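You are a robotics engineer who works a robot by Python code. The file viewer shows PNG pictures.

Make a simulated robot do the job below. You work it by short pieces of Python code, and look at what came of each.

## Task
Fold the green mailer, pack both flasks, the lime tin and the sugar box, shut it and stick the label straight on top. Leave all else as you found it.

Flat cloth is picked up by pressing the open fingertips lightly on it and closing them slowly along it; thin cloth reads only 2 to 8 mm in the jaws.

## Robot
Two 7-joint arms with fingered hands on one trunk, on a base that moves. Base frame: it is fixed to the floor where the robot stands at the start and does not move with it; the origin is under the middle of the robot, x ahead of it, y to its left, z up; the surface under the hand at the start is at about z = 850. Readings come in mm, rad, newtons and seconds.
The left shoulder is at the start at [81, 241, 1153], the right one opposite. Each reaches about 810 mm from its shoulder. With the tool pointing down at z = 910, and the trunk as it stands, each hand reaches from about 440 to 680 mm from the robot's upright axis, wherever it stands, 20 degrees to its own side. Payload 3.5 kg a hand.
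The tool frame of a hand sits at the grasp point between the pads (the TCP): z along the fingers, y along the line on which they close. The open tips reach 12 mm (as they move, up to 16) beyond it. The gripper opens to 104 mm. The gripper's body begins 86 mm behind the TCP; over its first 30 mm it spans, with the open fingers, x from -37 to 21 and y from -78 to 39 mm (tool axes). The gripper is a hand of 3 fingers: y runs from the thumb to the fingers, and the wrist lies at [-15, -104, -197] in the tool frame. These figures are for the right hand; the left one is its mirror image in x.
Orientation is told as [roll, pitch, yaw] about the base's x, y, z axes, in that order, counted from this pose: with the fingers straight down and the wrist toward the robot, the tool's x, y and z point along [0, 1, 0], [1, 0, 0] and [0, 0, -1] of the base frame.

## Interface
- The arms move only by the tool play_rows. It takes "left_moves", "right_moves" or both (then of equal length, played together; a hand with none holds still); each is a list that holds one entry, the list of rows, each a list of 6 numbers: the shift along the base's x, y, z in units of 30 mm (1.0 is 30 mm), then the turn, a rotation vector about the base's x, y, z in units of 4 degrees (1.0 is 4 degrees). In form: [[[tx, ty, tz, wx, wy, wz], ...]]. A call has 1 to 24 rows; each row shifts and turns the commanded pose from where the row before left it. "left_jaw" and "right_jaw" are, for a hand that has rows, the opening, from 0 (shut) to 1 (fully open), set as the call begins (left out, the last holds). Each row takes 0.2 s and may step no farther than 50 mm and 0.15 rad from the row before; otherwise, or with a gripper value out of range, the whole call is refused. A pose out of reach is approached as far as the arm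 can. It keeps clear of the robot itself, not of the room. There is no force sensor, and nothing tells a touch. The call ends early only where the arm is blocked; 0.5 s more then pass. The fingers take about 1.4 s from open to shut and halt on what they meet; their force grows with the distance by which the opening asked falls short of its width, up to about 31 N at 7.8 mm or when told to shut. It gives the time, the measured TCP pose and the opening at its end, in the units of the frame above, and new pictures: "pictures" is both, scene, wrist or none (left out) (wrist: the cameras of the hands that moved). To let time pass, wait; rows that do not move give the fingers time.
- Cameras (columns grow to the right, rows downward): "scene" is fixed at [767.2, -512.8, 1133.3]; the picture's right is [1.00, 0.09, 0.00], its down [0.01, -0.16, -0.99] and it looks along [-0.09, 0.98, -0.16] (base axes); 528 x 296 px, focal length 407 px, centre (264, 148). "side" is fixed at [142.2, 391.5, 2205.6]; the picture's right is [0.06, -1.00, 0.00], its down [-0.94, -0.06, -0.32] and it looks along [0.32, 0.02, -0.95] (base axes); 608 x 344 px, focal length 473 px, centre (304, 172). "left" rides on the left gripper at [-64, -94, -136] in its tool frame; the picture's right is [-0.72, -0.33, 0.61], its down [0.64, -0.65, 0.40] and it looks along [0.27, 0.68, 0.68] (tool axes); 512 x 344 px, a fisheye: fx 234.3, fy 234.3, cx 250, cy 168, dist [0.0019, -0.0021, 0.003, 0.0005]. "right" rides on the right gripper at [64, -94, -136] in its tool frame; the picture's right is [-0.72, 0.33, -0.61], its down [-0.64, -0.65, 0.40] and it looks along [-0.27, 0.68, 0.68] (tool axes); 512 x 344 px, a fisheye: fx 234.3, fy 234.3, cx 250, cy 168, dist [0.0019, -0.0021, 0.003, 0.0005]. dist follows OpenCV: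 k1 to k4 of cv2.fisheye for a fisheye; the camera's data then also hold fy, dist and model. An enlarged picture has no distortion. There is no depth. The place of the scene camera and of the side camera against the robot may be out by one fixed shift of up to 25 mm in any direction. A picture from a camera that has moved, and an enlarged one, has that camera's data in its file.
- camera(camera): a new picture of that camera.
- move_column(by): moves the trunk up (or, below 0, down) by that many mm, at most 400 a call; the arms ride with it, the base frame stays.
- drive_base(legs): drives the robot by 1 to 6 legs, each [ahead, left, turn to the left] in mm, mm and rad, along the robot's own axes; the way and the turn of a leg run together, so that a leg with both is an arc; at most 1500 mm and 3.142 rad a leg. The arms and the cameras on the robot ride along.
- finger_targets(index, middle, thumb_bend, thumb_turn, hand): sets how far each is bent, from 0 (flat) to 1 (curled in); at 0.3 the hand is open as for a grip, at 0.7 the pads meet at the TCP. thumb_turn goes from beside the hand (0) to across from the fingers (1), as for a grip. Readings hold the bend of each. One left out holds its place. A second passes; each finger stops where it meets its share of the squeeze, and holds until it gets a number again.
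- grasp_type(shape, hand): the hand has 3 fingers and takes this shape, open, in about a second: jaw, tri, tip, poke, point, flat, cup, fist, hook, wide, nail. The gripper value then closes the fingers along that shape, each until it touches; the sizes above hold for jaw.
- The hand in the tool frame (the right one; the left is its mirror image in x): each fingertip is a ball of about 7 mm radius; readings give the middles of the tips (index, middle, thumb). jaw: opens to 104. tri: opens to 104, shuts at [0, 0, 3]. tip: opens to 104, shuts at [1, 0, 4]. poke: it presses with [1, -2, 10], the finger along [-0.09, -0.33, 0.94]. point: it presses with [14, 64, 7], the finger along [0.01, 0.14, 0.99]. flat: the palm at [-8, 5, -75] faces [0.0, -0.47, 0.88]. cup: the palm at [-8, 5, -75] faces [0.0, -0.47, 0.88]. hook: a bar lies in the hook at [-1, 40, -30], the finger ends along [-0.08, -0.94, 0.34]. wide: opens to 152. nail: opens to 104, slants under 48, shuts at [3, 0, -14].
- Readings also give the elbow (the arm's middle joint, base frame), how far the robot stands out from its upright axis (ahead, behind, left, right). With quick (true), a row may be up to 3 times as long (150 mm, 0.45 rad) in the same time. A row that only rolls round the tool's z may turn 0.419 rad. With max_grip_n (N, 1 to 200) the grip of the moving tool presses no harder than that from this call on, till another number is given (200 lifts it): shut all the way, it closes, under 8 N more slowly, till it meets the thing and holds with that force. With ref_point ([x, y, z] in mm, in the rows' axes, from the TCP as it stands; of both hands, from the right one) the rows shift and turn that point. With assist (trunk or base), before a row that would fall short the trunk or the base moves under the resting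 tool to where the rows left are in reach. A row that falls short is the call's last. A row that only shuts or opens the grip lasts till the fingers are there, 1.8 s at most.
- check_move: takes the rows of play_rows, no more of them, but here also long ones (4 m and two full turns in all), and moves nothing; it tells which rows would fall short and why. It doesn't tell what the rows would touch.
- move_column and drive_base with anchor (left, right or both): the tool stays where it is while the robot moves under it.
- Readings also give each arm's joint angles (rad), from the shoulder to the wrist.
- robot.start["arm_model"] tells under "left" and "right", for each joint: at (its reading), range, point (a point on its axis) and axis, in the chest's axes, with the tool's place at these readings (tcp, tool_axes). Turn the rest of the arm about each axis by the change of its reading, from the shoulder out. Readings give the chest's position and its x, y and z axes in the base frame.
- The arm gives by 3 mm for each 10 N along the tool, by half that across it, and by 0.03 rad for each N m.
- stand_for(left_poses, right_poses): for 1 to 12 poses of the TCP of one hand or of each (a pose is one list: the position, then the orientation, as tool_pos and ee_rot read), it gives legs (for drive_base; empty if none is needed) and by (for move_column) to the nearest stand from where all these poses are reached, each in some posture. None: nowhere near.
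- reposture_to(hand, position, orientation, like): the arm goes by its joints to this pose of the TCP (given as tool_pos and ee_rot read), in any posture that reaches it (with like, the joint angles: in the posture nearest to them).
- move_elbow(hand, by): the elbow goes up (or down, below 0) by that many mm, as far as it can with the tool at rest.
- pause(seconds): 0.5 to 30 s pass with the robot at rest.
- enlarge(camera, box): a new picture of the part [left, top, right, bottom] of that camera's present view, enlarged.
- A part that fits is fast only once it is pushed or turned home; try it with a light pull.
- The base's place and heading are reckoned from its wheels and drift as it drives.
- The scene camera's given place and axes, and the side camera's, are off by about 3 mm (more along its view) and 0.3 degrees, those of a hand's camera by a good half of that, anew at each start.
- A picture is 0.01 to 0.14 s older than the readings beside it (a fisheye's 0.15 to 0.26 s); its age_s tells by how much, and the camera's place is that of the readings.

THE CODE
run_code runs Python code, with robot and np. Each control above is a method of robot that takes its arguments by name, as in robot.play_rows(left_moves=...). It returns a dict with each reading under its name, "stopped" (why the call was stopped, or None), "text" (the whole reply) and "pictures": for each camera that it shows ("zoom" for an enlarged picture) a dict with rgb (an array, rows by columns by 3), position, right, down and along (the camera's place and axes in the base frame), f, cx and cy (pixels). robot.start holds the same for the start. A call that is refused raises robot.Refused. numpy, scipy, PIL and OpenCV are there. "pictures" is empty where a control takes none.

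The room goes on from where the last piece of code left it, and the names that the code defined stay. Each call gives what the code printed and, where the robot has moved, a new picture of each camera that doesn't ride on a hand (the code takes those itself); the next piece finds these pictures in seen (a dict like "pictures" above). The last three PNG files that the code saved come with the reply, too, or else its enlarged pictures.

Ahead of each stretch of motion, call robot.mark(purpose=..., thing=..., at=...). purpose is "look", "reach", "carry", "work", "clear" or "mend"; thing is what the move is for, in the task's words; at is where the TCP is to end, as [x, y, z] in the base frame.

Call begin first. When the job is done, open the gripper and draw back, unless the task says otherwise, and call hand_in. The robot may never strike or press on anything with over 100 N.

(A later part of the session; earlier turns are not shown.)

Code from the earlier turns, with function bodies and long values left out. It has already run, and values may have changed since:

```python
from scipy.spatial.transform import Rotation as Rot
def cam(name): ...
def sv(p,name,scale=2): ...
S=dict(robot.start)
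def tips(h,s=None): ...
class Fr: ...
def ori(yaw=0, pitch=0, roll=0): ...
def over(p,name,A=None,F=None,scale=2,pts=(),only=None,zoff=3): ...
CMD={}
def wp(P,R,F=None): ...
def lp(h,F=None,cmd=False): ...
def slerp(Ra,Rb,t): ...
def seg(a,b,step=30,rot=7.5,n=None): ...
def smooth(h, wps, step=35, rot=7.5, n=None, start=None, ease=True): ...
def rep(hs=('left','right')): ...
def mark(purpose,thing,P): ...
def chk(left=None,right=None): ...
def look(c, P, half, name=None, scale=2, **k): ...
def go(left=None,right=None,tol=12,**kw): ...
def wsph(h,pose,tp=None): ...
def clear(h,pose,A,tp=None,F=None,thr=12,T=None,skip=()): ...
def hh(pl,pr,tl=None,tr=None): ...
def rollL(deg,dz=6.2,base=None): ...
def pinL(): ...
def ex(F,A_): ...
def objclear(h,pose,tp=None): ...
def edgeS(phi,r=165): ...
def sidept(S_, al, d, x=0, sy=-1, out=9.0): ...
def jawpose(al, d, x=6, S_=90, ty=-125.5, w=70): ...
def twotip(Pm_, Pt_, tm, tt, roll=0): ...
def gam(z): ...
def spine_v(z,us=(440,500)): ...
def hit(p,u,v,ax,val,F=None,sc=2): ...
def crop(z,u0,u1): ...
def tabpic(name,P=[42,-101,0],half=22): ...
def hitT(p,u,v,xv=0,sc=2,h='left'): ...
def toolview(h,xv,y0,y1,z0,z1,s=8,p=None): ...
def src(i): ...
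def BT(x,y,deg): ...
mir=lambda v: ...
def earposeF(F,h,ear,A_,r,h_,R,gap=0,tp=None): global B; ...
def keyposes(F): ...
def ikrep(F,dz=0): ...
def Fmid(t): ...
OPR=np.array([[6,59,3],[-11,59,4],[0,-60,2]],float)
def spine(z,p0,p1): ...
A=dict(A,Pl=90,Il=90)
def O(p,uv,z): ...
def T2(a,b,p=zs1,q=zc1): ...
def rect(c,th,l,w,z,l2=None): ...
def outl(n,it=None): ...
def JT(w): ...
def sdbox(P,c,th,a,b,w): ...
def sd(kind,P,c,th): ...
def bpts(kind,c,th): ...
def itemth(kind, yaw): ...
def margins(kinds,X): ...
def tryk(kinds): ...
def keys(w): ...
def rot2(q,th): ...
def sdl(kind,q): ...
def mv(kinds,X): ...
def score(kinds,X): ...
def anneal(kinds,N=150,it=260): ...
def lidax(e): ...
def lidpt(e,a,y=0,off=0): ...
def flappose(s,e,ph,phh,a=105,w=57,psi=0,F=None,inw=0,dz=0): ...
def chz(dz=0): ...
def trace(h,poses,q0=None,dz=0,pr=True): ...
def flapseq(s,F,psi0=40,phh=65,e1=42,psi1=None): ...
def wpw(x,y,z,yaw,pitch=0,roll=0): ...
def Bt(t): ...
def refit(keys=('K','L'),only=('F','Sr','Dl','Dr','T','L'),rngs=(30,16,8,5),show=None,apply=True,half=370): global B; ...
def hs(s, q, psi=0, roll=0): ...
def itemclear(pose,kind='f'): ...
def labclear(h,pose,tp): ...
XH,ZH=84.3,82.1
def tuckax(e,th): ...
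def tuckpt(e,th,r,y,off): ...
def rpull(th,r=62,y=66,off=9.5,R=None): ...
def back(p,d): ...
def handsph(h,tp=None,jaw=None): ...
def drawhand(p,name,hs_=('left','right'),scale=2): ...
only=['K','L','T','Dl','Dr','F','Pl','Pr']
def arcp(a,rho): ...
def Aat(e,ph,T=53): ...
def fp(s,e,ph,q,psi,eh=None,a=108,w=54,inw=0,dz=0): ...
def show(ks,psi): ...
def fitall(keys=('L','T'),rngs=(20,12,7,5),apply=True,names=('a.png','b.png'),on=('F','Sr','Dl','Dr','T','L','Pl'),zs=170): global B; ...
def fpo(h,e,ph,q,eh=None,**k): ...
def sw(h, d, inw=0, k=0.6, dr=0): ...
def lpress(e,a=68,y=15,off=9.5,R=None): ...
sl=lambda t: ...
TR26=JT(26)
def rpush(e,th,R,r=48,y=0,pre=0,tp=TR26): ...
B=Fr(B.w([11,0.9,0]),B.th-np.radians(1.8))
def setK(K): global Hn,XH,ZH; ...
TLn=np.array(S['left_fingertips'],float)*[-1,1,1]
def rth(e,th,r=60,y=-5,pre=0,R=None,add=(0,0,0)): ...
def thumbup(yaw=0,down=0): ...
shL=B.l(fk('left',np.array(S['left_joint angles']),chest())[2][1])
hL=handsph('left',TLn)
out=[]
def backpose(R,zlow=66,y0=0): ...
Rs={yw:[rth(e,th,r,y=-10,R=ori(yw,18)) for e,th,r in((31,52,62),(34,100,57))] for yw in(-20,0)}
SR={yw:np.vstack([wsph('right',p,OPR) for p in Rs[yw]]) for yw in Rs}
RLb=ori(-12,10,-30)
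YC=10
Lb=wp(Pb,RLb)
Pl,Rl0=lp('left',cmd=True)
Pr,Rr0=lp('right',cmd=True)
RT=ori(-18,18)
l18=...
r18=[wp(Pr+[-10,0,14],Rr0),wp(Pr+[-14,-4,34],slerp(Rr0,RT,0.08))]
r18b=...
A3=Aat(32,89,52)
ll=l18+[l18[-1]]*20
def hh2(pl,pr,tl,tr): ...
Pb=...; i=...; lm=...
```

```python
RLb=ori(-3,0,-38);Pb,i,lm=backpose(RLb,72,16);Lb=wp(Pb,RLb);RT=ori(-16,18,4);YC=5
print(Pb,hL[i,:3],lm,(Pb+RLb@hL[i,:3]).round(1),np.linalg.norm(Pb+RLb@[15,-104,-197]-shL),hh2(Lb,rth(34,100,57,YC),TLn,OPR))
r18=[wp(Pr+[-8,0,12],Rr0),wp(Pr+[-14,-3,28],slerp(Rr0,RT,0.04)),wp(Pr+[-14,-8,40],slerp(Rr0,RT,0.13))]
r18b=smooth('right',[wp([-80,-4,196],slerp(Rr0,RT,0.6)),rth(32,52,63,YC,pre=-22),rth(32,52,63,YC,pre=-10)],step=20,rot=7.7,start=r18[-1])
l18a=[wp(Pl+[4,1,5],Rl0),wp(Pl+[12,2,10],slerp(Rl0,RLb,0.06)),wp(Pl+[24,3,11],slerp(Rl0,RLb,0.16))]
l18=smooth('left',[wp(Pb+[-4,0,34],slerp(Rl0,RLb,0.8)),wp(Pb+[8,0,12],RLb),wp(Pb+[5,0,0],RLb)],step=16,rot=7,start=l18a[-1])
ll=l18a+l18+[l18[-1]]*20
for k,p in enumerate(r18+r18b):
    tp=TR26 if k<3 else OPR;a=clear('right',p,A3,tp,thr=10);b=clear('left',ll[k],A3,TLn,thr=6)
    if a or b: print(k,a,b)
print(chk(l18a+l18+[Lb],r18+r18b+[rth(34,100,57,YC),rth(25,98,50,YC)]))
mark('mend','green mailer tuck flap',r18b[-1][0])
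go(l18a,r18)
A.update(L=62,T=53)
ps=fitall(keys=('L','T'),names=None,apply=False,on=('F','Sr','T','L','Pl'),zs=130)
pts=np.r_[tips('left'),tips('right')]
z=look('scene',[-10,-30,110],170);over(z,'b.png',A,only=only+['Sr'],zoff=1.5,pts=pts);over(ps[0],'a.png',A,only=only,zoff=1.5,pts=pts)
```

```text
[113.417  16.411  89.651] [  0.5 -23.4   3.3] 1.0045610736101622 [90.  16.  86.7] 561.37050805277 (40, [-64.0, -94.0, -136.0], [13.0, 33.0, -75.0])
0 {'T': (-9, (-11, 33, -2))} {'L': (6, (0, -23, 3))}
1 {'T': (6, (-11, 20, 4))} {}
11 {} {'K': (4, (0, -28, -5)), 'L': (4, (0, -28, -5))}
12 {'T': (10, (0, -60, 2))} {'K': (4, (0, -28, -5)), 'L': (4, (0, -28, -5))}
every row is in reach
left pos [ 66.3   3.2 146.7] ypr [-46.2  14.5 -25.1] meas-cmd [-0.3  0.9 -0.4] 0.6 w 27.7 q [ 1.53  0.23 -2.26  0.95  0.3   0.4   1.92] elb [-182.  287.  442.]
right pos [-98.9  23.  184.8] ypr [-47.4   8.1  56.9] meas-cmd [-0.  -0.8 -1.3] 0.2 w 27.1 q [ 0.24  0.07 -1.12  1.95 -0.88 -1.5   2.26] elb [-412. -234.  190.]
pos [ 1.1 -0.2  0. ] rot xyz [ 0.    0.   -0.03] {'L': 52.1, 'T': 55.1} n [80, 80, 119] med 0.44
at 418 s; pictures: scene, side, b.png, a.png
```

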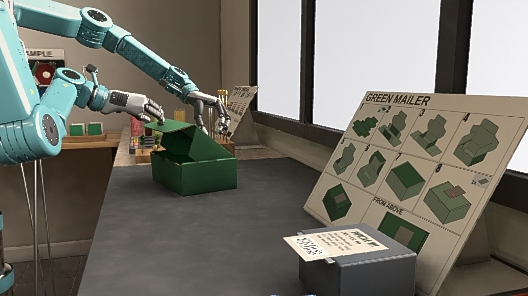

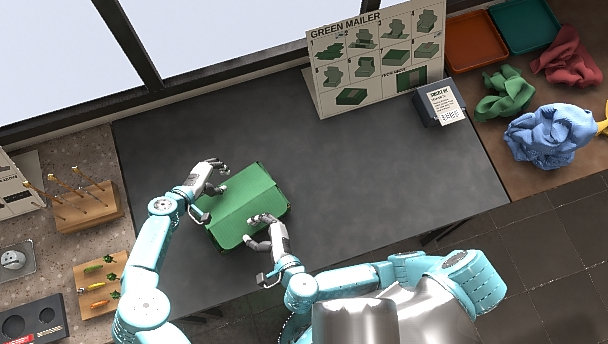

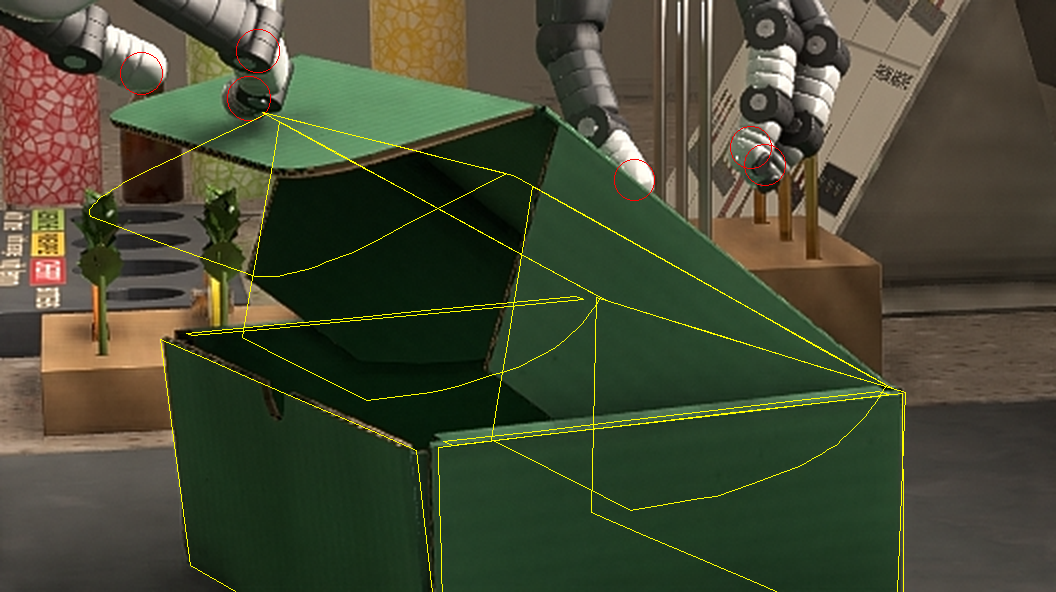

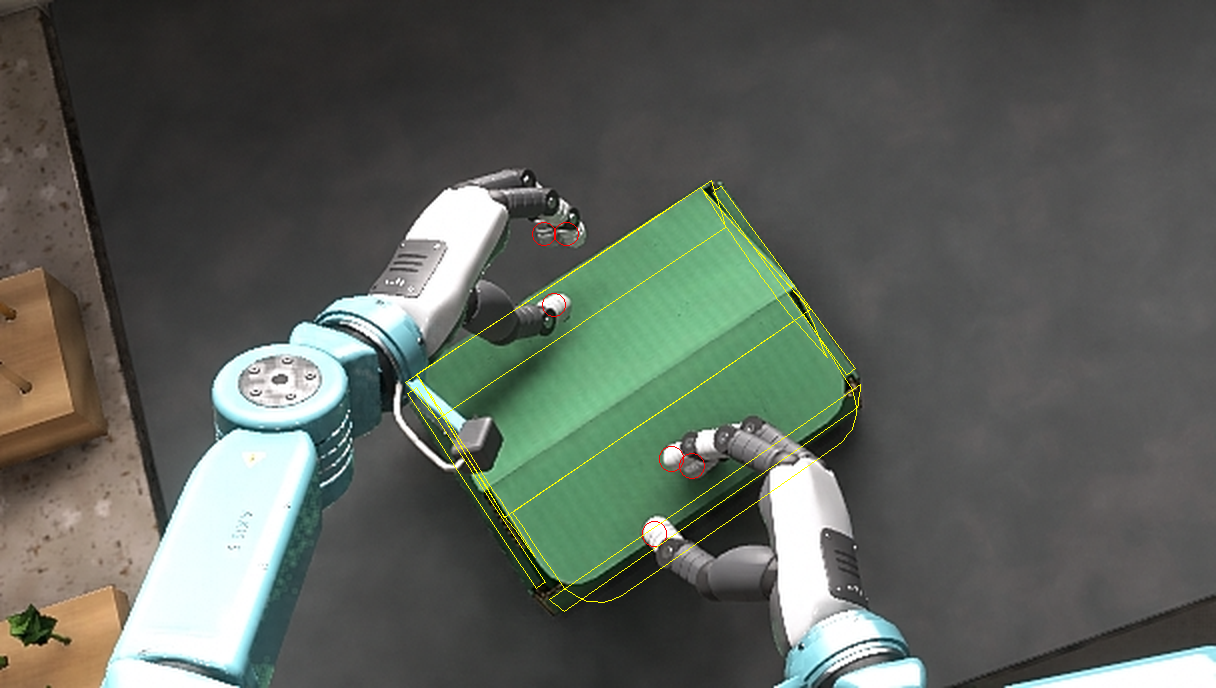

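```python
B=Fr(B.w([0.5,0,0]),B.th);A.update(L=52,T=54)
Pr,Rr0=lp('right',cmd=True);A4=Aat(47,89,54)
r19=[wp(Pr+[-3,-1,15],slerp(Rr0,RT,0.05))]
r19+=smooth('right',[wp([-88,8,226],slerp(Rr0,RT,0.4)),wp([-62,-8,230],slerp(Rr0,RT,0.85)),rth(47,54,62,YC,pre=-6)],step=20,rot=7.7,start=r19[-1])
for p in r19: print(B.l(p[0]).round(0),clear('right',p,A4,OPR,thr=12),hh(CMD['left'],p,TLn,OPR))
```

```text
[-102.   23.  201.] {'T': (1, (-11, 59, 4))} 98
[-100.   19.  209.] {'T': (10, (-11, 59, 4))} 93
[-95.  15. 218.] {} 89
[-90.  10. 225.] {} 86
[-85.   6. 227.] {} 84
[-80.   2. 228.] {} 83
[-74.  -2. 229.] {} 82
[-66.  -6. 230.] {} 78
[-57. -10. 229.] {} 74
[-40. -11. 224.] {'T': (10, (0, -60, 2))} 61
[-31. -12. 221.] {'T': (6, (0, -60, 2))} 52
at 418 s; pictures: none, as the robot has not moved
```

```python
mark('mend','green mailer tuck flap',r19[-1][0])
go(None,r19,rj=1.0)
A.update(L=49,T=54)
ps=fitall(keys=('L','T'),names=None,apply=True,on=('F','Sr','T','L','Pl'),zs=130)
pts=np.r_[tips('left'),tips('right')];print(B.l(pts).round(1),180-A['K']-A['L'])
z=look('scene',[-10,-30,130],190);over(z,'b.png',A,only=only+['Sr'],zoff=1.5,pts=pts);over(ps[0],'a.png',A,only=only,zoff=1.5,pts=pts)
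```

```text
right pos [-29.6 -11.  219. ] ypr [-16.3  17.5   4. ] meas-cmd [ 1.3  0.9 -1.6] 0.5 w 99.8 q [ 0.7   0.04 -1.01  1.83 -0.33 -1.8   1.18] elb [-286. -228.  258.]
pos [ 0.6 -0.1  0. ] rot xyz [ 0.    0.   -0.01] {'L': 52.1, 'T': 39.6} n [61, 79, 106] med 0.43 
[[ 76.9 -15.5 150.9]
 [ 87.6  -4.9 143.2]
 [ 48.   14.3 138.9]
 [ 24.9 -21.3 233.8]
 [ 21.3 -38.  232.6]
 [-84.7   6.7 200.6]] 40.20824666415287
at 420 s; pictures: scene, side, b.png, a.png
```

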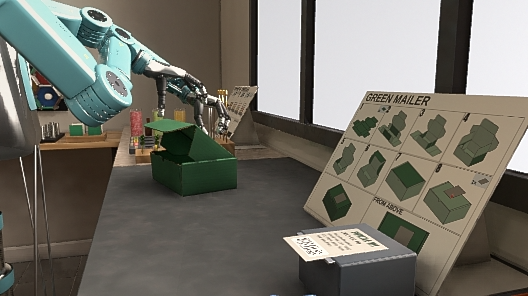

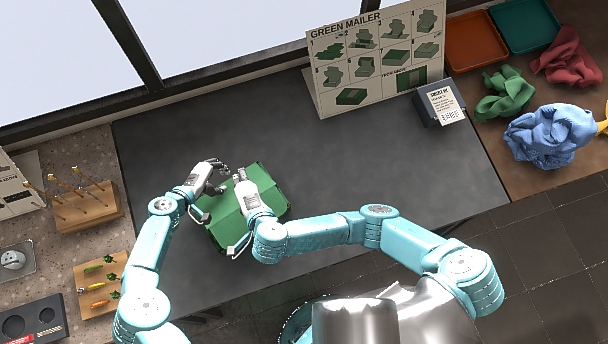

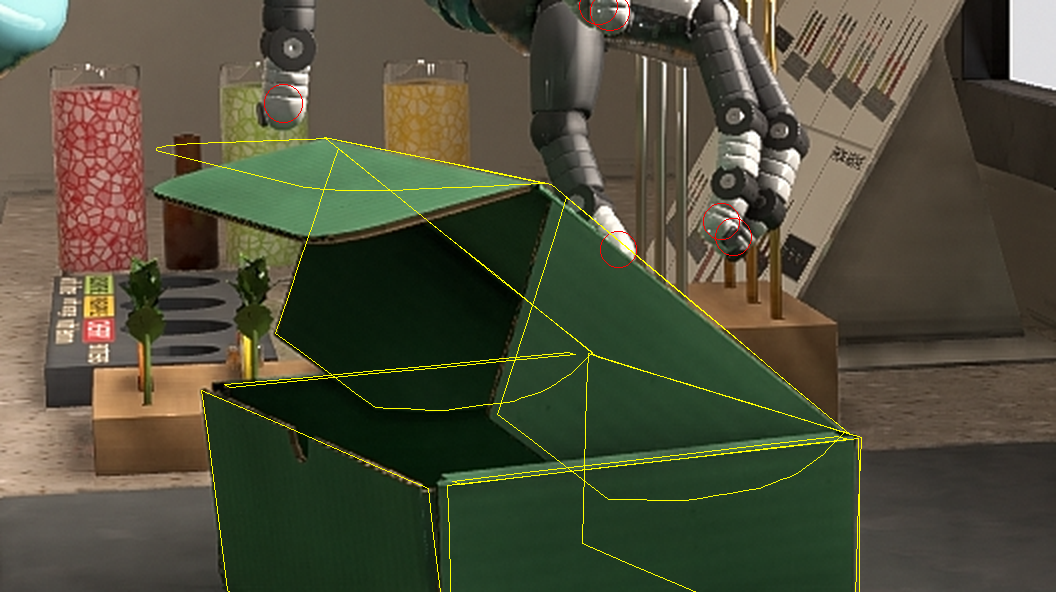

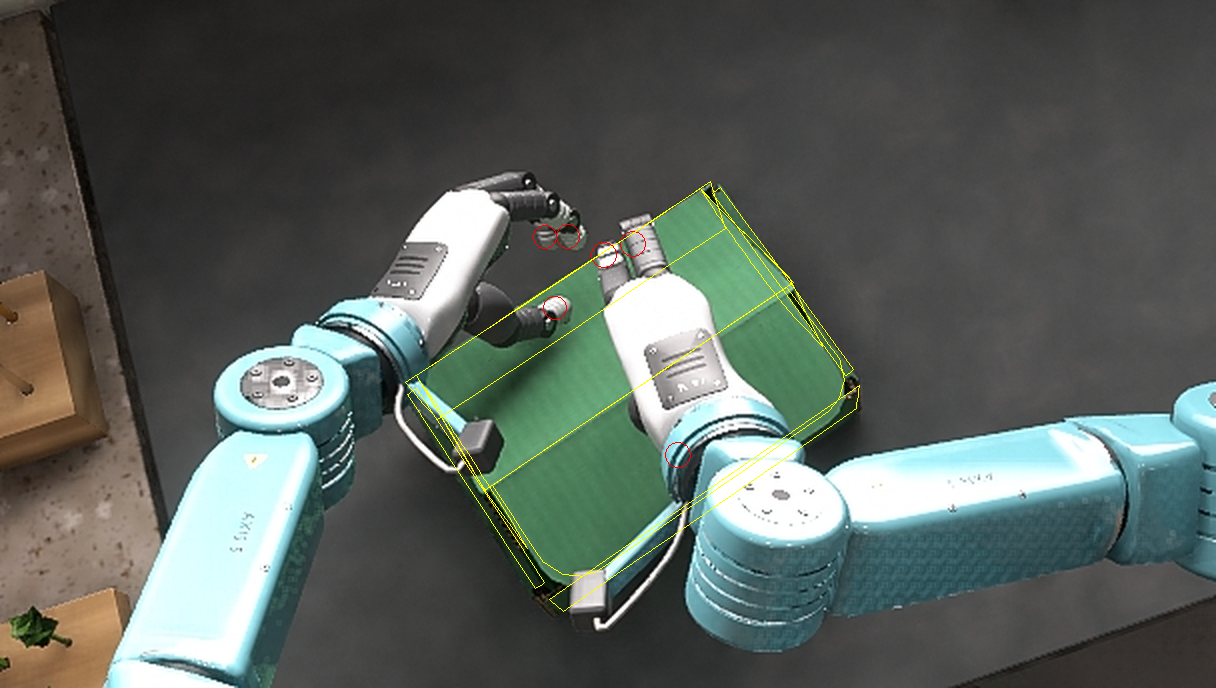

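```python
B=Fr(B.w([-2,0,0]),B.th);A.update(T=54,L=53);THR=np.array(S['right_fingertips'][2],float);TRo=np.array(S['right_fingertips'],float);print(THR)
Pl,Rl0=lp('left',cmd=True)
RLb=ori(-3,-2,-38);Pb,i,lm=backpose(RLb,72,15);Lb=wp(Pb,RLb);print(Pb,lm,np.linalg.norm(Pb+RLb@[15,-104,-197]-shL))
l20=smooth('left',[wp(Pb+[-2,0,36],slerp(Rl0,RLb,0.8)),wp(Pb+[9,0,12],RLb),wp(Pb+[4,0,0],RLb)],step=16,rot=7)
r20=seg(CMD['right'],rth(40,54,63,YC,pre=-2),n=3);r20=[CMD['right']]*(len(l20)-3)+r20
A40=Aat(40,89,54)
for a,b in zip(l20,r20): print(B.l(a[0]).round(0),clear('left',a,A40,TLn,thr=8),hh(a,b,TLn,TRo))
mark('reach','green mailer',l20[-1][0])
go(l20,r20)
pts=np.r_[tips('left'),tips('right')];print(B.l(pts).round(1))
ps=fitall(keys=('L',),names=None,apply=False,on=('F','Sr','T','L','Pl'),zs=130)
z=look('scene',[0,-30,120],190);over(z,'b.png',A,only=only+['Sr'],zoff=1.5,pts=pts);over(look('side',[20,0,110],260),'a.png',A,only=only,zoff=1.5,pts=pts);sv(cam('left'),'c.png')
```

```text
[  0.3 -60.2   0.4]
[112.805  14.902  90.233] 2.49990769996937 565.5345687212132
[ 74.   5. 147.] {} 61
[ 84.   8. 144.] {} 58
[ 92.  11. 141.] {} 55
[100.  13. 136.] {} 53
[107.  14. 130.] {} 50
[114.  15. 122.] {} 49
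[121.  15. 109.] {} 49
[120.  15.  96.] {} 49
[117.  15.  90.] {'K': (4, (0, -23, 3)), 'L': (4, (0, -23, 3))} 49
left pos [118.1  15.5  89.7] ypr [ -3.   -1.5 -38. ] meas-cmd [ 1.3  0.6 -0.5] 0.5 w 27.7 q [ 1.39  0.06 -2.42  0.65  0.43  0.22  2.51] elb [-188.  241.  399.]
right pos [-43.1 -11.  192.8] ypr [-15.8  17.7   4.1] meas-cmd [ 0.3  1.3 -1.2] 0.4 w 99.8 q [ 0.64  0.06 -1.05  1.85 -0.37 -1.76  1.22] elb [-301. -235.  246.]
[[139.1   7.6  90.2]
 [139.5  20.6  79.3]
 [ 96.5  14.3  87.8]
 [ 12.  -21.  207.7]
 [  8.6 -37.8 206.5]
 [-97.7   6.2 174.2]]
pos [2.2 0.1 0. ] rot xyz [0.   0.   0.07] {'L': 52.2} n [78, 75, 108] med 0.45
at 422 s; pictures: scene, side, b.png, a.png, c.png
```

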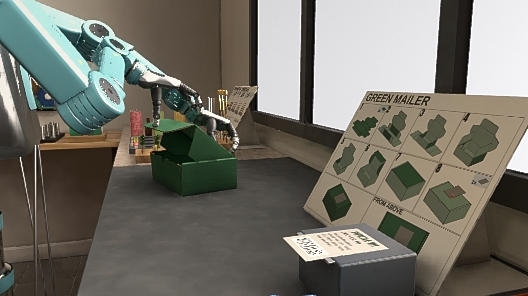

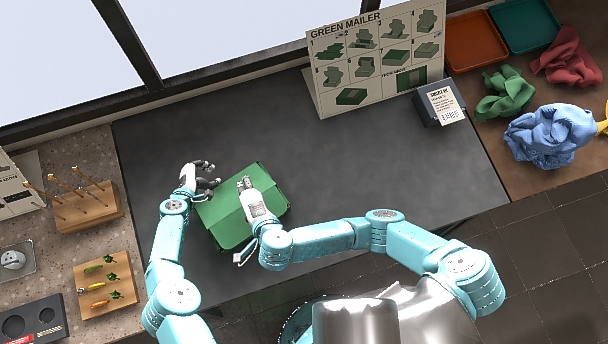

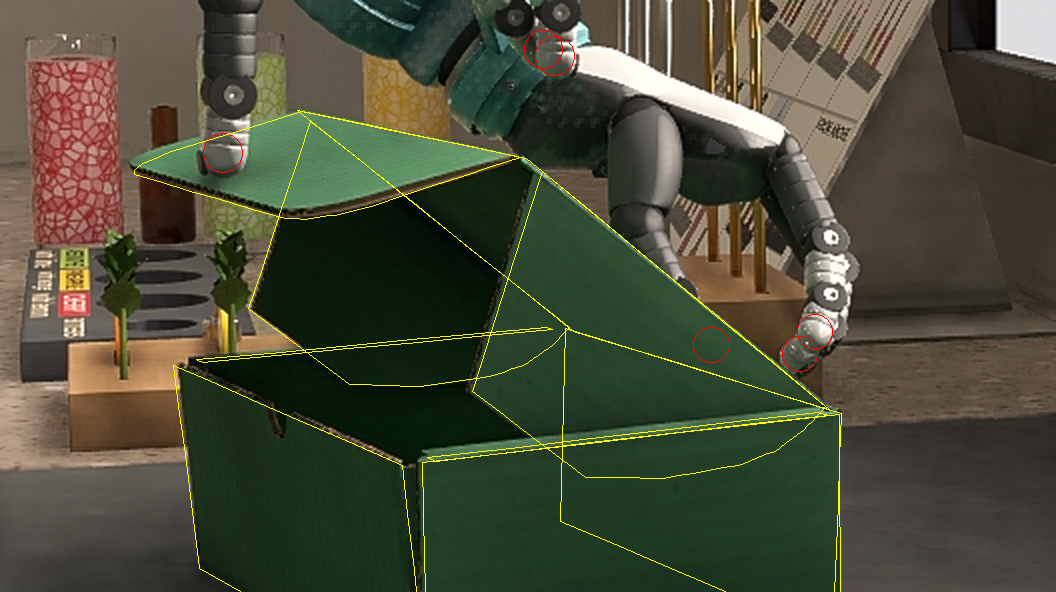

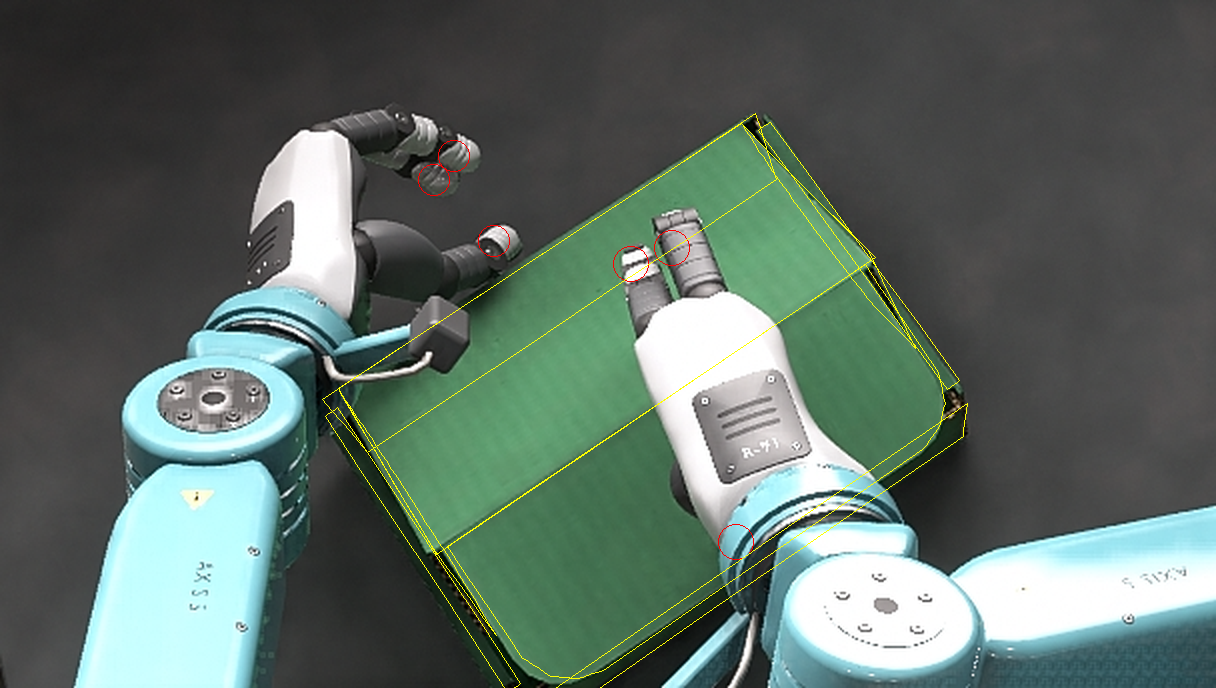

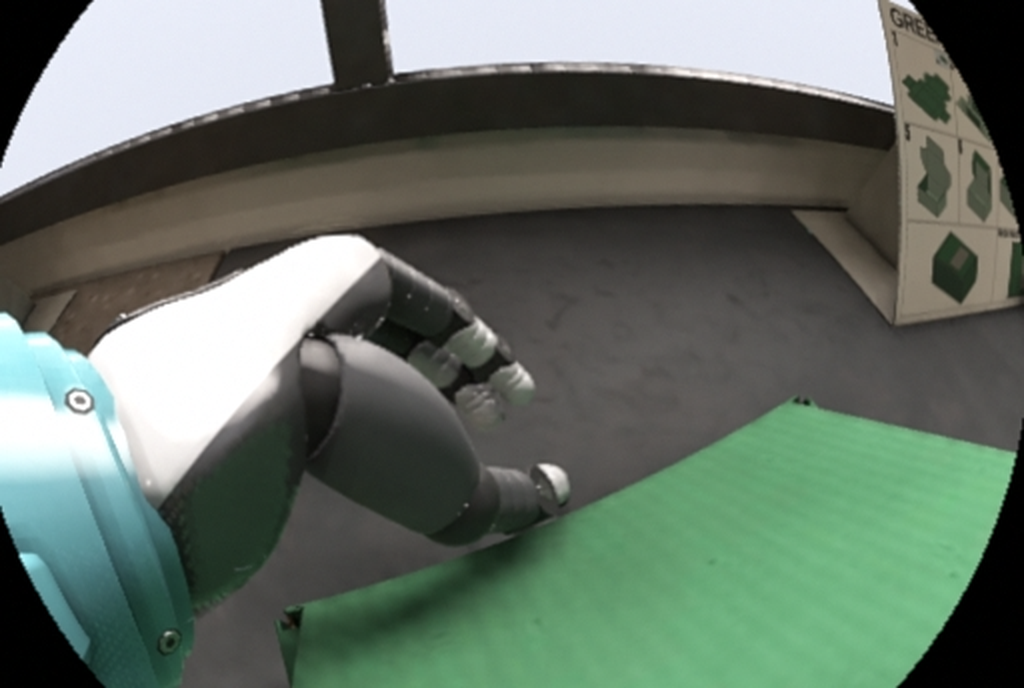

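```python
ks=[(40,58,63,0,0),(39.5,68,61.5,0.5,1),(39,78,60,1.5,2),(38.5,88,58,2.5,3)]
r21=[rth(e,th,r,YC,add=(d,0,d+1)) for e,th,r,d,_ in ks]
l21=[wp(Pb+[-1.5-d,0,-4],RLb) for *_,d in ks]
mark('work','green mailer tuck flap',r21[-1][0])
go(l21,r21,tol=16)
pts=np.r_[tips('left'),tips('right')];print(B.l(pts).round(1))
A.update(L=54.5,T=88)
ps=fitall(keys=('L','T'),names=None,apply=False,on=('F','Sr','T','L','Pl'),zs=130)
z=look('scene',[0,-30,110],190);over(z,'b.png',A,only=only+['Sr'],zoff=1.5,pts=pts);over(look('side',[20,0,110],260),'a.png',A,only=only,zoff=1.5,pts=pts);sv(cam('right'),'c.png')
```

```text
left pos [109.8  15.6  85.9] ypr [ -2.9  -1.7 -38. ] meas-cmd [ 1.5  0.7 -0.3] 0.4 w 27.6 q [ 1.4   0.1  -2.37  0.73  0.42  0.17  2.46] elb [-188.  248.  401.]
right pos [-25.7 -11.7 160.2] ypr [-15.8  17.3   4.1] meas-cmd [-1.   0.6 -0.2] 0.7 w 100.9 q [ 0.63  0.08 -1.06  1.74 -0.36 -1.64  1.28] elb [-303. -240.  241.]
[[130.9   7.8  86.3]
 [131.2  20.7  75.5]
 [ 90.   14.3  84.1]
 [ 29.4 -21.7 174.8]
 [ 26.  -38.5 173.6]
 [-83.6   4.2 142.9]]
pos [-0.6 -0.4  0. ] rot xyz [0.   0.   0.63] {'L': 52.7, 'T': 85.4} n [65, 82, 90] med 0.52
at 424 s; pictures: scene, side, b.png, a.png, c.png
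```

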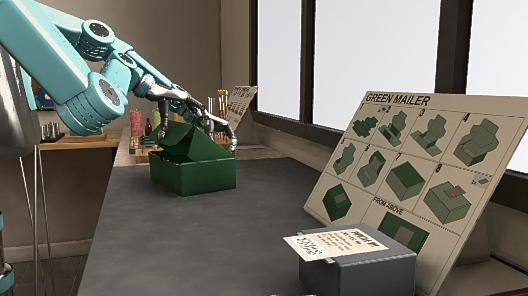

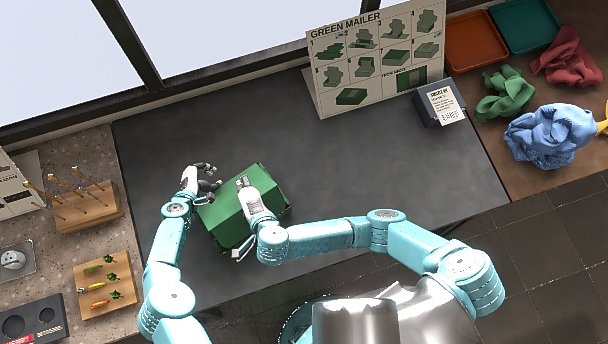

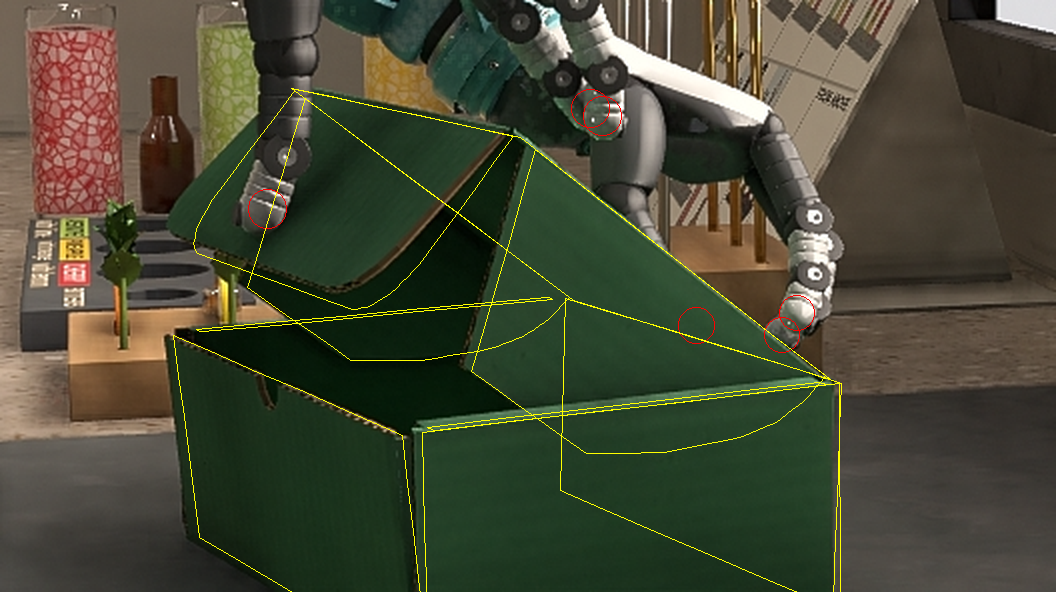

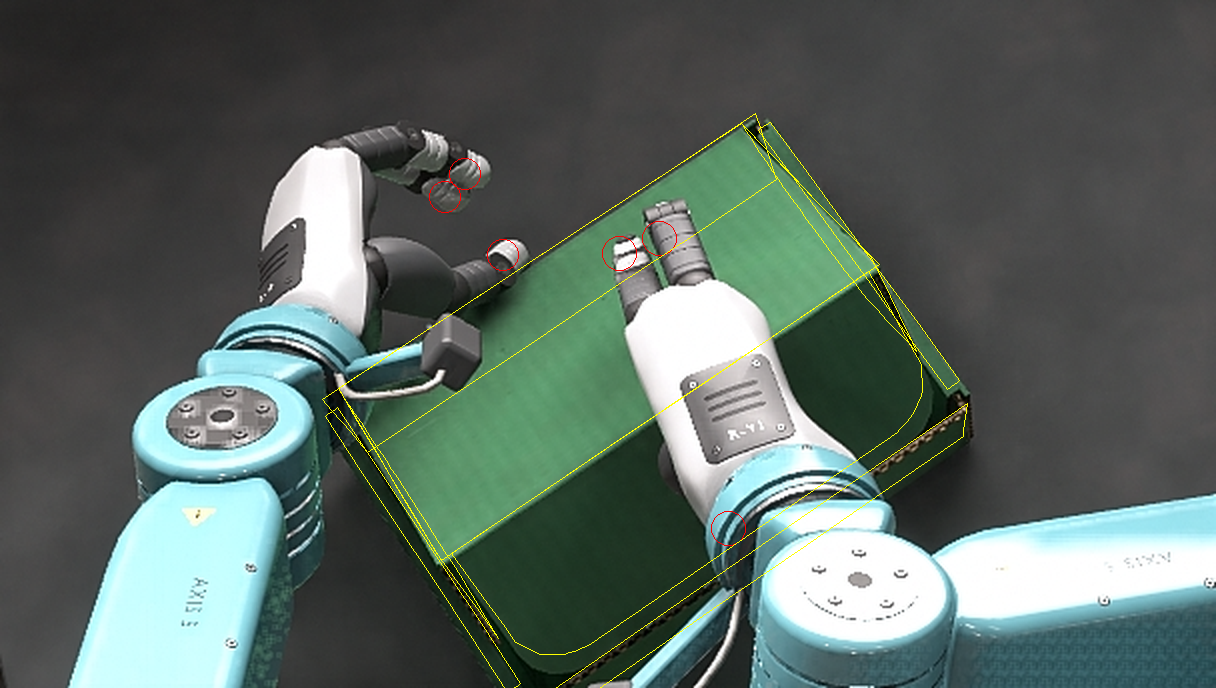

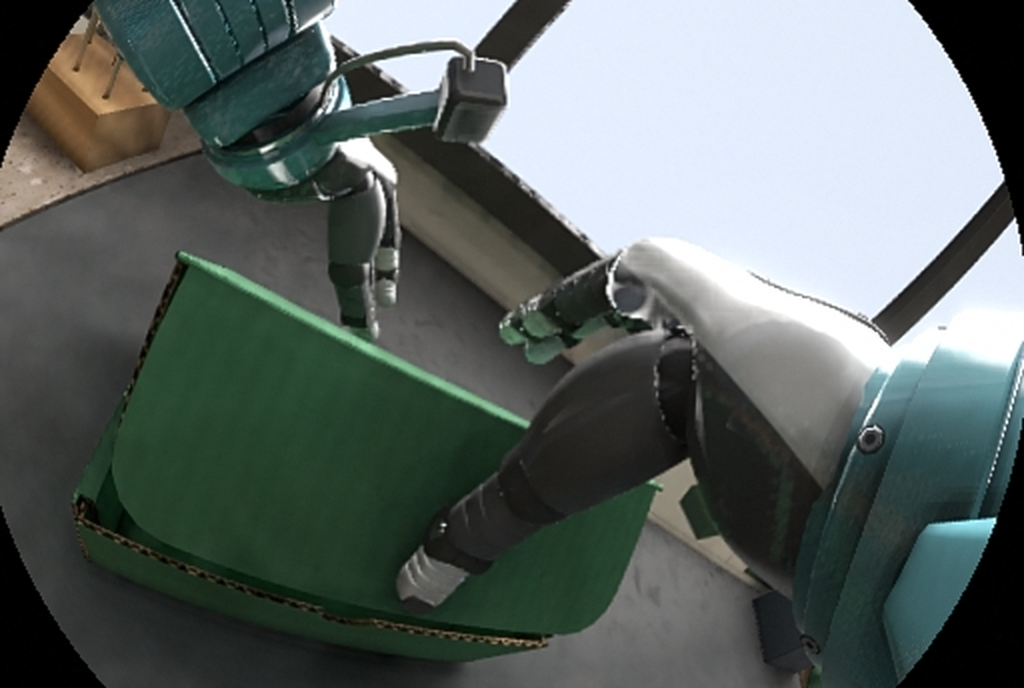

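```python
B=Fr(B.w([-1,-0.4,0]),B.th+np.radians(0.6));setK(88.5)
def rthp(x,z,y=4.5): return wp(np.array([x,y,z])-RT@THR,RT)
print(B.l(CMD['right'][0]+CMD['right'][1]@THR),B.l(tips('right')[2]))
r22=[rthp(-72.5,134),rthp(-67,127),rthp(-67.5,120),rthp(-68.5,115)]
go(None,r22,tol=16)
pts=np.r_[tips('left'),tips('right')];print(B.l(pts).round(1));rep()
A.update(L=180-88.5-31,T=103)
z=look('scene',[-20,-60,105],140);over(z,'b.png',A,only=only+['Sr'],zoff=1.5,pts=pts);over(look('side',[20,0,110],260),'a.png',A,only=only,zoff=1.5,pts=pts);sv(cam('right'),'c.png')
```

```text
[-78.124   6.218 141.476] [-82.575   5.419 142.94 ]
right pos [-15.6 -13.8 132. ] ypr [-15.6  17.7   4. ] meas-cmd [-1.5 -0.9 -1.9] 0.5 w 100.9 q [ 0.61  0.08 -1.07  1.64 -0.37 -1.54  1.31] elb [-307. -236.  241.]
[[132.9   6.2  87.3]
 [133.3  19.1  76.5]
 [ 89.6  14.4  85.6]
 [ 39.5 -23.6 147. ]
 [ 36.1 -40.4 145.8]
 [-77.9   3.6 114.5]]
left pos [111.9  14.2  86.9] ypr [ -3.5  -1.7 -38. ] meas-cmd [2.4 0.1 0.7] 0.4 w 27.6 q [ 1.4   0.1  -2.37  0.73  0.43  0.17  2.46] elb [-183.  253.  402.]
right pos [-15.6 -13.8 132. ] ypr [-15.6  17.7   4. ] meas-cmd [-1.5 -0.9 -1.9] 0.5 w 100.9 q [ 0.61  0.08 -1.07  1.64 -0.37 -1.54  1.31] elb [-307. -236.  241.]
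at 425 s; pictures: scene, side, b.png, a.png, c.png
```

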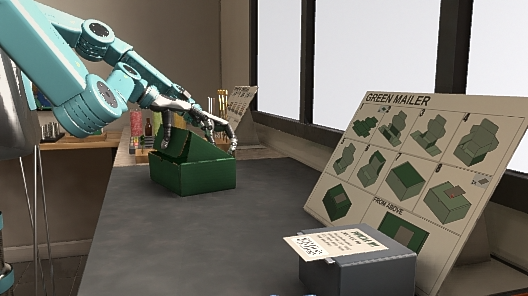

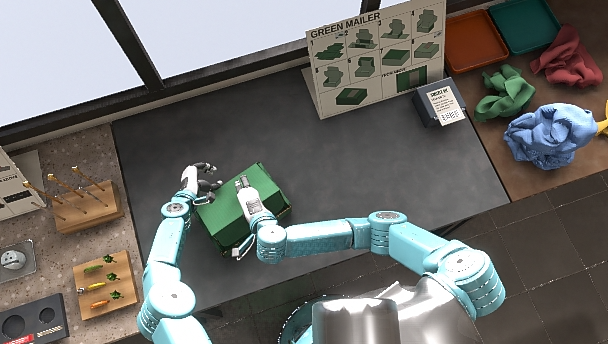

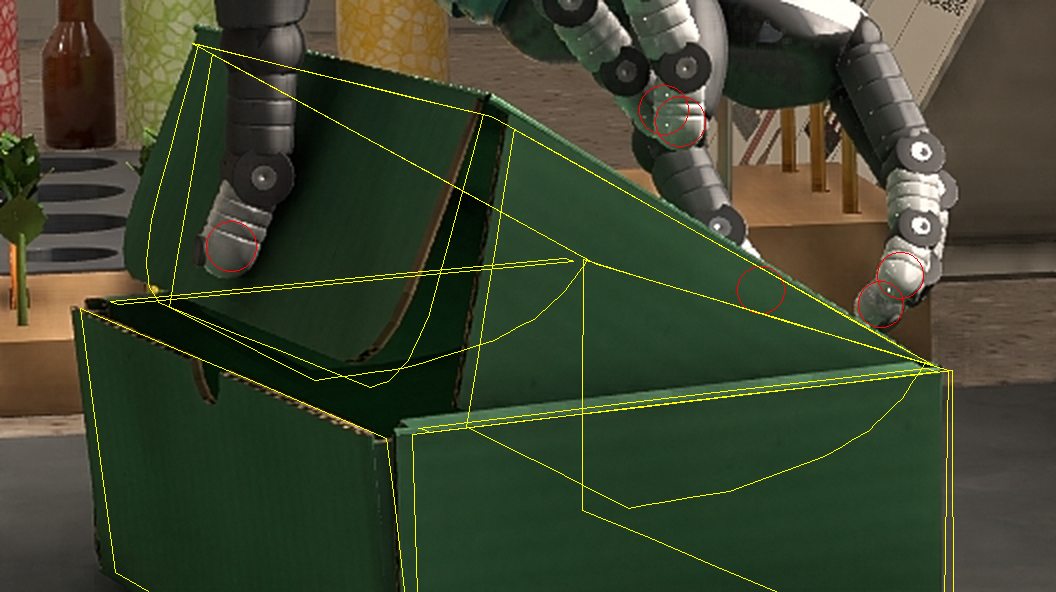

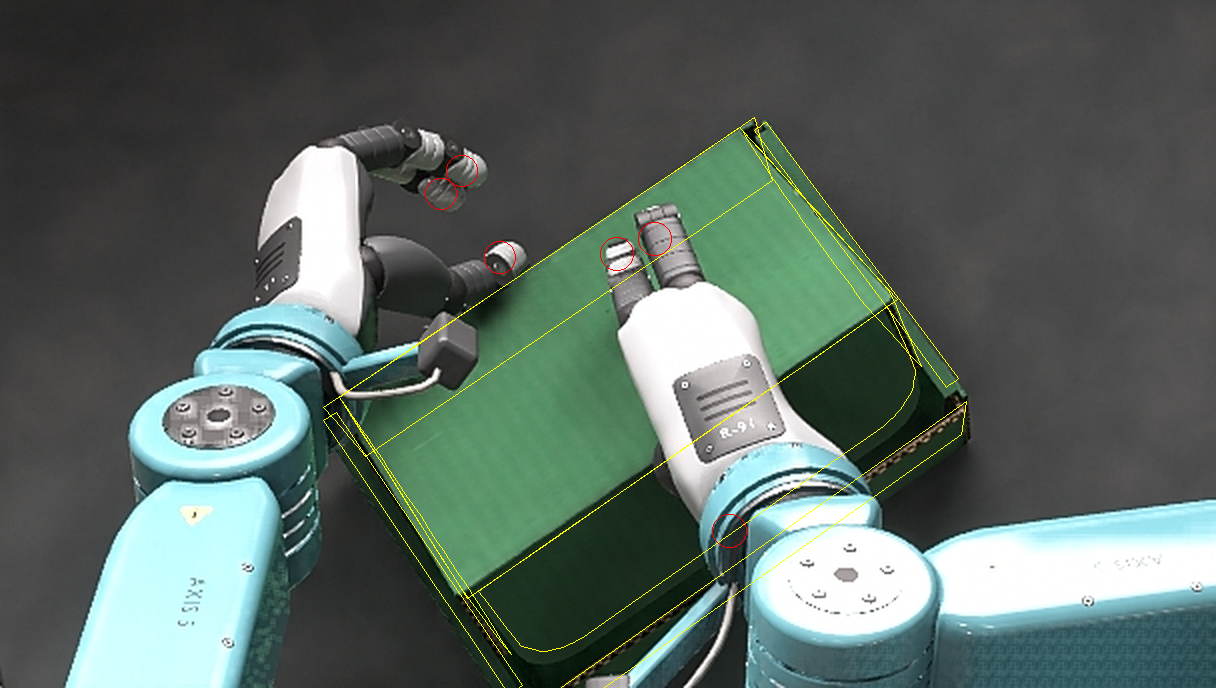

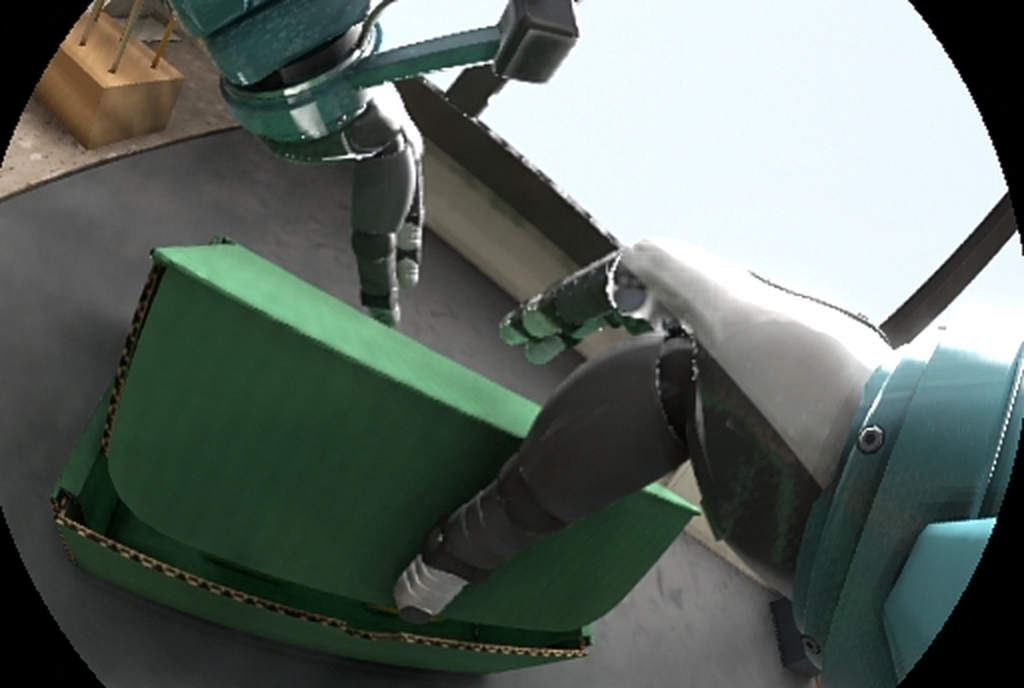

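```python
def rthp(x,z,pit=18,y=4.5):
    R=ori(-16,pit,4);return wp(np.array([x,y,z])-R@THR,R)
r23=[rthp(-68.5,108,20),rthp(-70,100,22),rthp(-72.5,92,24),rthp(-75,87,25)]
print(hh2(CMD['left'],r23[-1],TLn,TRo))
mark('work','green mailer tuck flap',r23[-1][0])
go(None,r23,tol=16)
pts=np.r_[tips('left'),tips('right')];print(B.l(pts).round(1));rep()
A.update(L=180-88.5-22,T=99)
z=look('scene',[-20,-60,95],140);over(z,'b.png',A,only=only+['Sr'],zoff=1.5,pts=pts);sv(look('side',[20,0,110],260),'a.png');sv(cam('right'),'c.png')
```

```text
(54, [-64.0, -94.0, -136.0], [14.0, 27.0, -84.0])
right pos [-23.9 -12.5 112.4] ypr [-15.5  24.7   4.1] meas-cmd [-0.6 -0.  -0.3] 0.6 w 100.9 q [ 0.57  0.1  -1.17  1.61 -0.53 -1.5   1.45] elb [-322. -238.  233.]
[[132.6   6.   87. ]
 [133.1  19.   76.2]
 [ 89.4  14.3  85.3]
 [ 29.  -22.2 134. ]
 [ 25.6 -39.  132.9]
 [-83.9   6.   87.2]]
left pos [111.6  14.1  86.6] ypr [ -3.5  -1.7 -38. ] meas-cmd [ 2.2 -0.1  0.4] 0.4 w 28.9 q [ 1.4   0.09 -2.37  0.73  0.42  0.17  2.46] elb [-184.  253.  399.]
right pos [-23.9 -12.5 112.4] ypr [-15.5  24.7   4.1] meas-cmd [-0.6 -0.  -0.3] 0.6 w 100.9 q [ 0.57  0.1  -1.17  1.61 -0.53 -1.5   1.45] elb [-322. -238.  233.]
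at 426 s; pictures: scene, side, b.png, a.png, c.png
```

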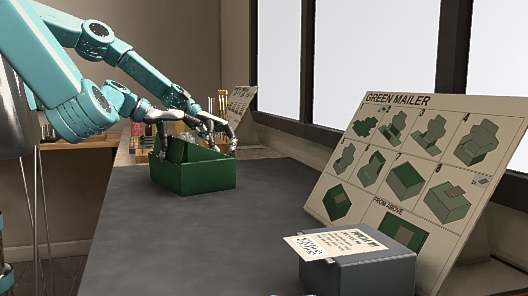

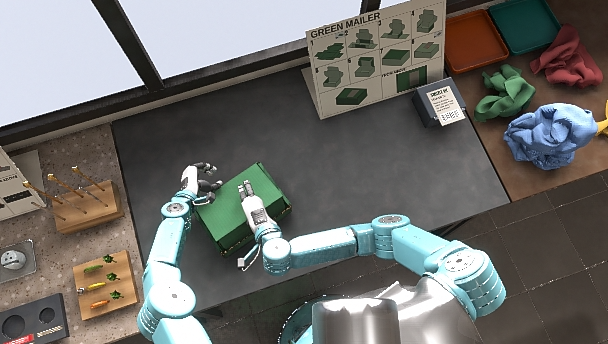

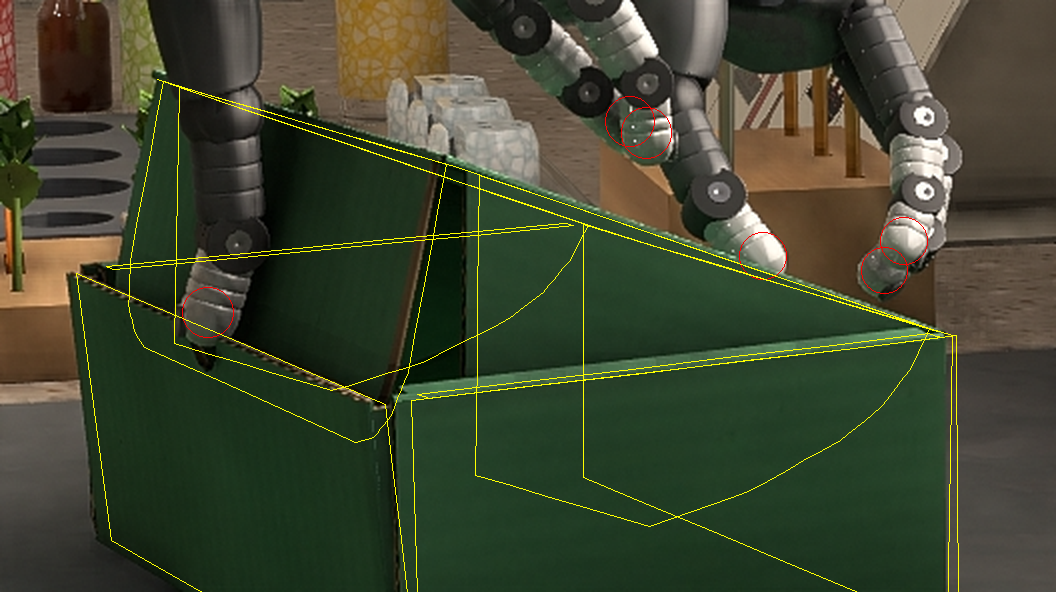

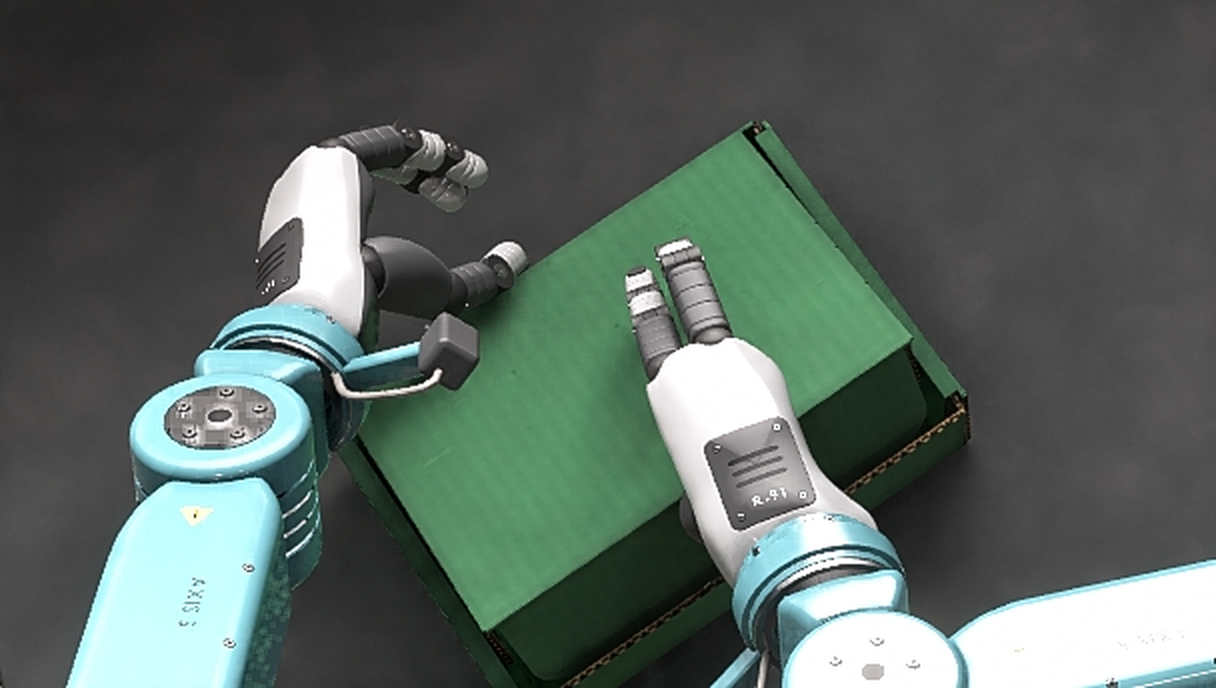

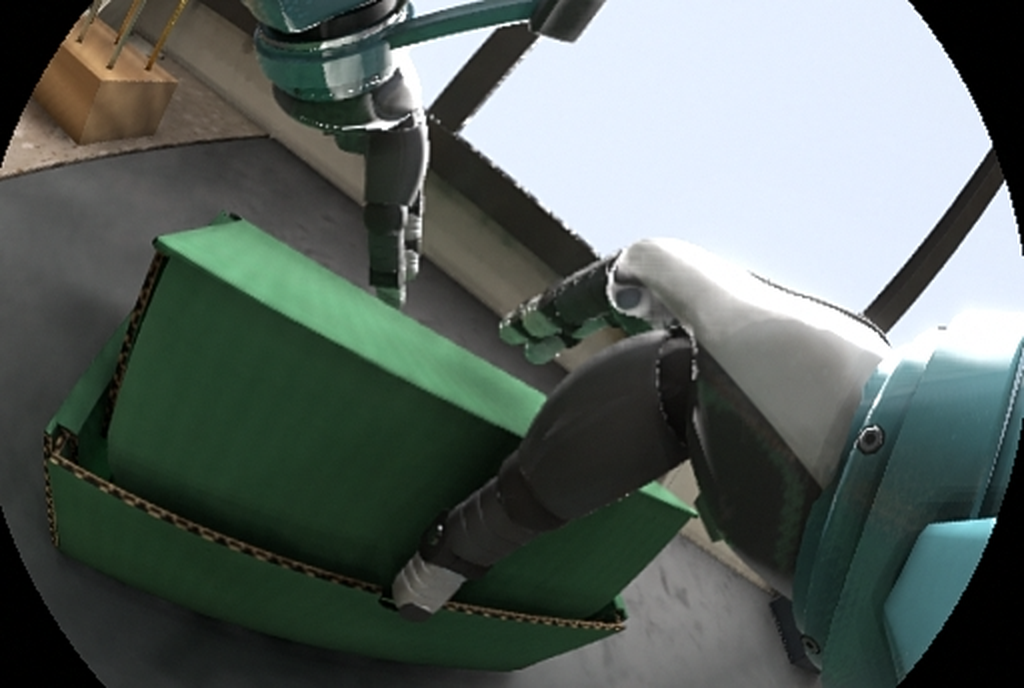

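```python
r24=[rthp(-78,88,19),rthp(-82,89,13),rthp(-85,90,8.5),rthp(-88,90.5,4.5),rthp(-89,90.5,1)]
for p in r24: print(B.l(p[0]+TRo@p[1].T).round(0).tolist(),hh2(CMD['left'],p,TLn,TRo)[0])
Pl=lp('left',cmd=True)[0]
l24=[CMD['left'],wp(Pl+[2,0,0],RLb),wp(Pl+[5,0,0],RLb),wp(Pl+[8,0,1],RLb),wp(Pl+[10,0,2],RLb)]
for a,p in zip(l24,r24): print(hh2(a,p,TLn,TRo))
```

```text
[[31.0, -23.0, 124.0], [27.0, -40.0, 123.0], [-78.0, 4.0, 88.0]] 53
[[30.0, -23.0, 113.0], [27.0, -40.0, 112.0], [-82.0, 4.0, 89.0]] 52
[[29.0, -23.0, 105.0], [25.0, -40.0, 104.0], [-85.0, 4.0, 90.0]] 49
[[27.0, -22.0, 97.0], [23.0, -39.0, 96.0], [-88.0, 4.0, 90.0]] 48
[[26.0, -22.0, 90.0], [22.0, -39.0, 89.0], [-89.0, 4.0, 90.0]] 47
(53, [-64.0, -94.0, -136.0], [14.0, 27.0, -84.0])
(53, [0.0, -34.0, -14.0], [6.0, 58.0, 3.0])
(52, [0.0, -34.0, -14.0], [6.0, 69.0, -7.0])
(53, [0.0, -34.0, -14.0], [6.0, 69.0, -7.0])
(53, [0.0, -34.0, -14.0], [6.0, 69.0, -7.0])
at 426 s; pictures: none, as the robot has not moved
```

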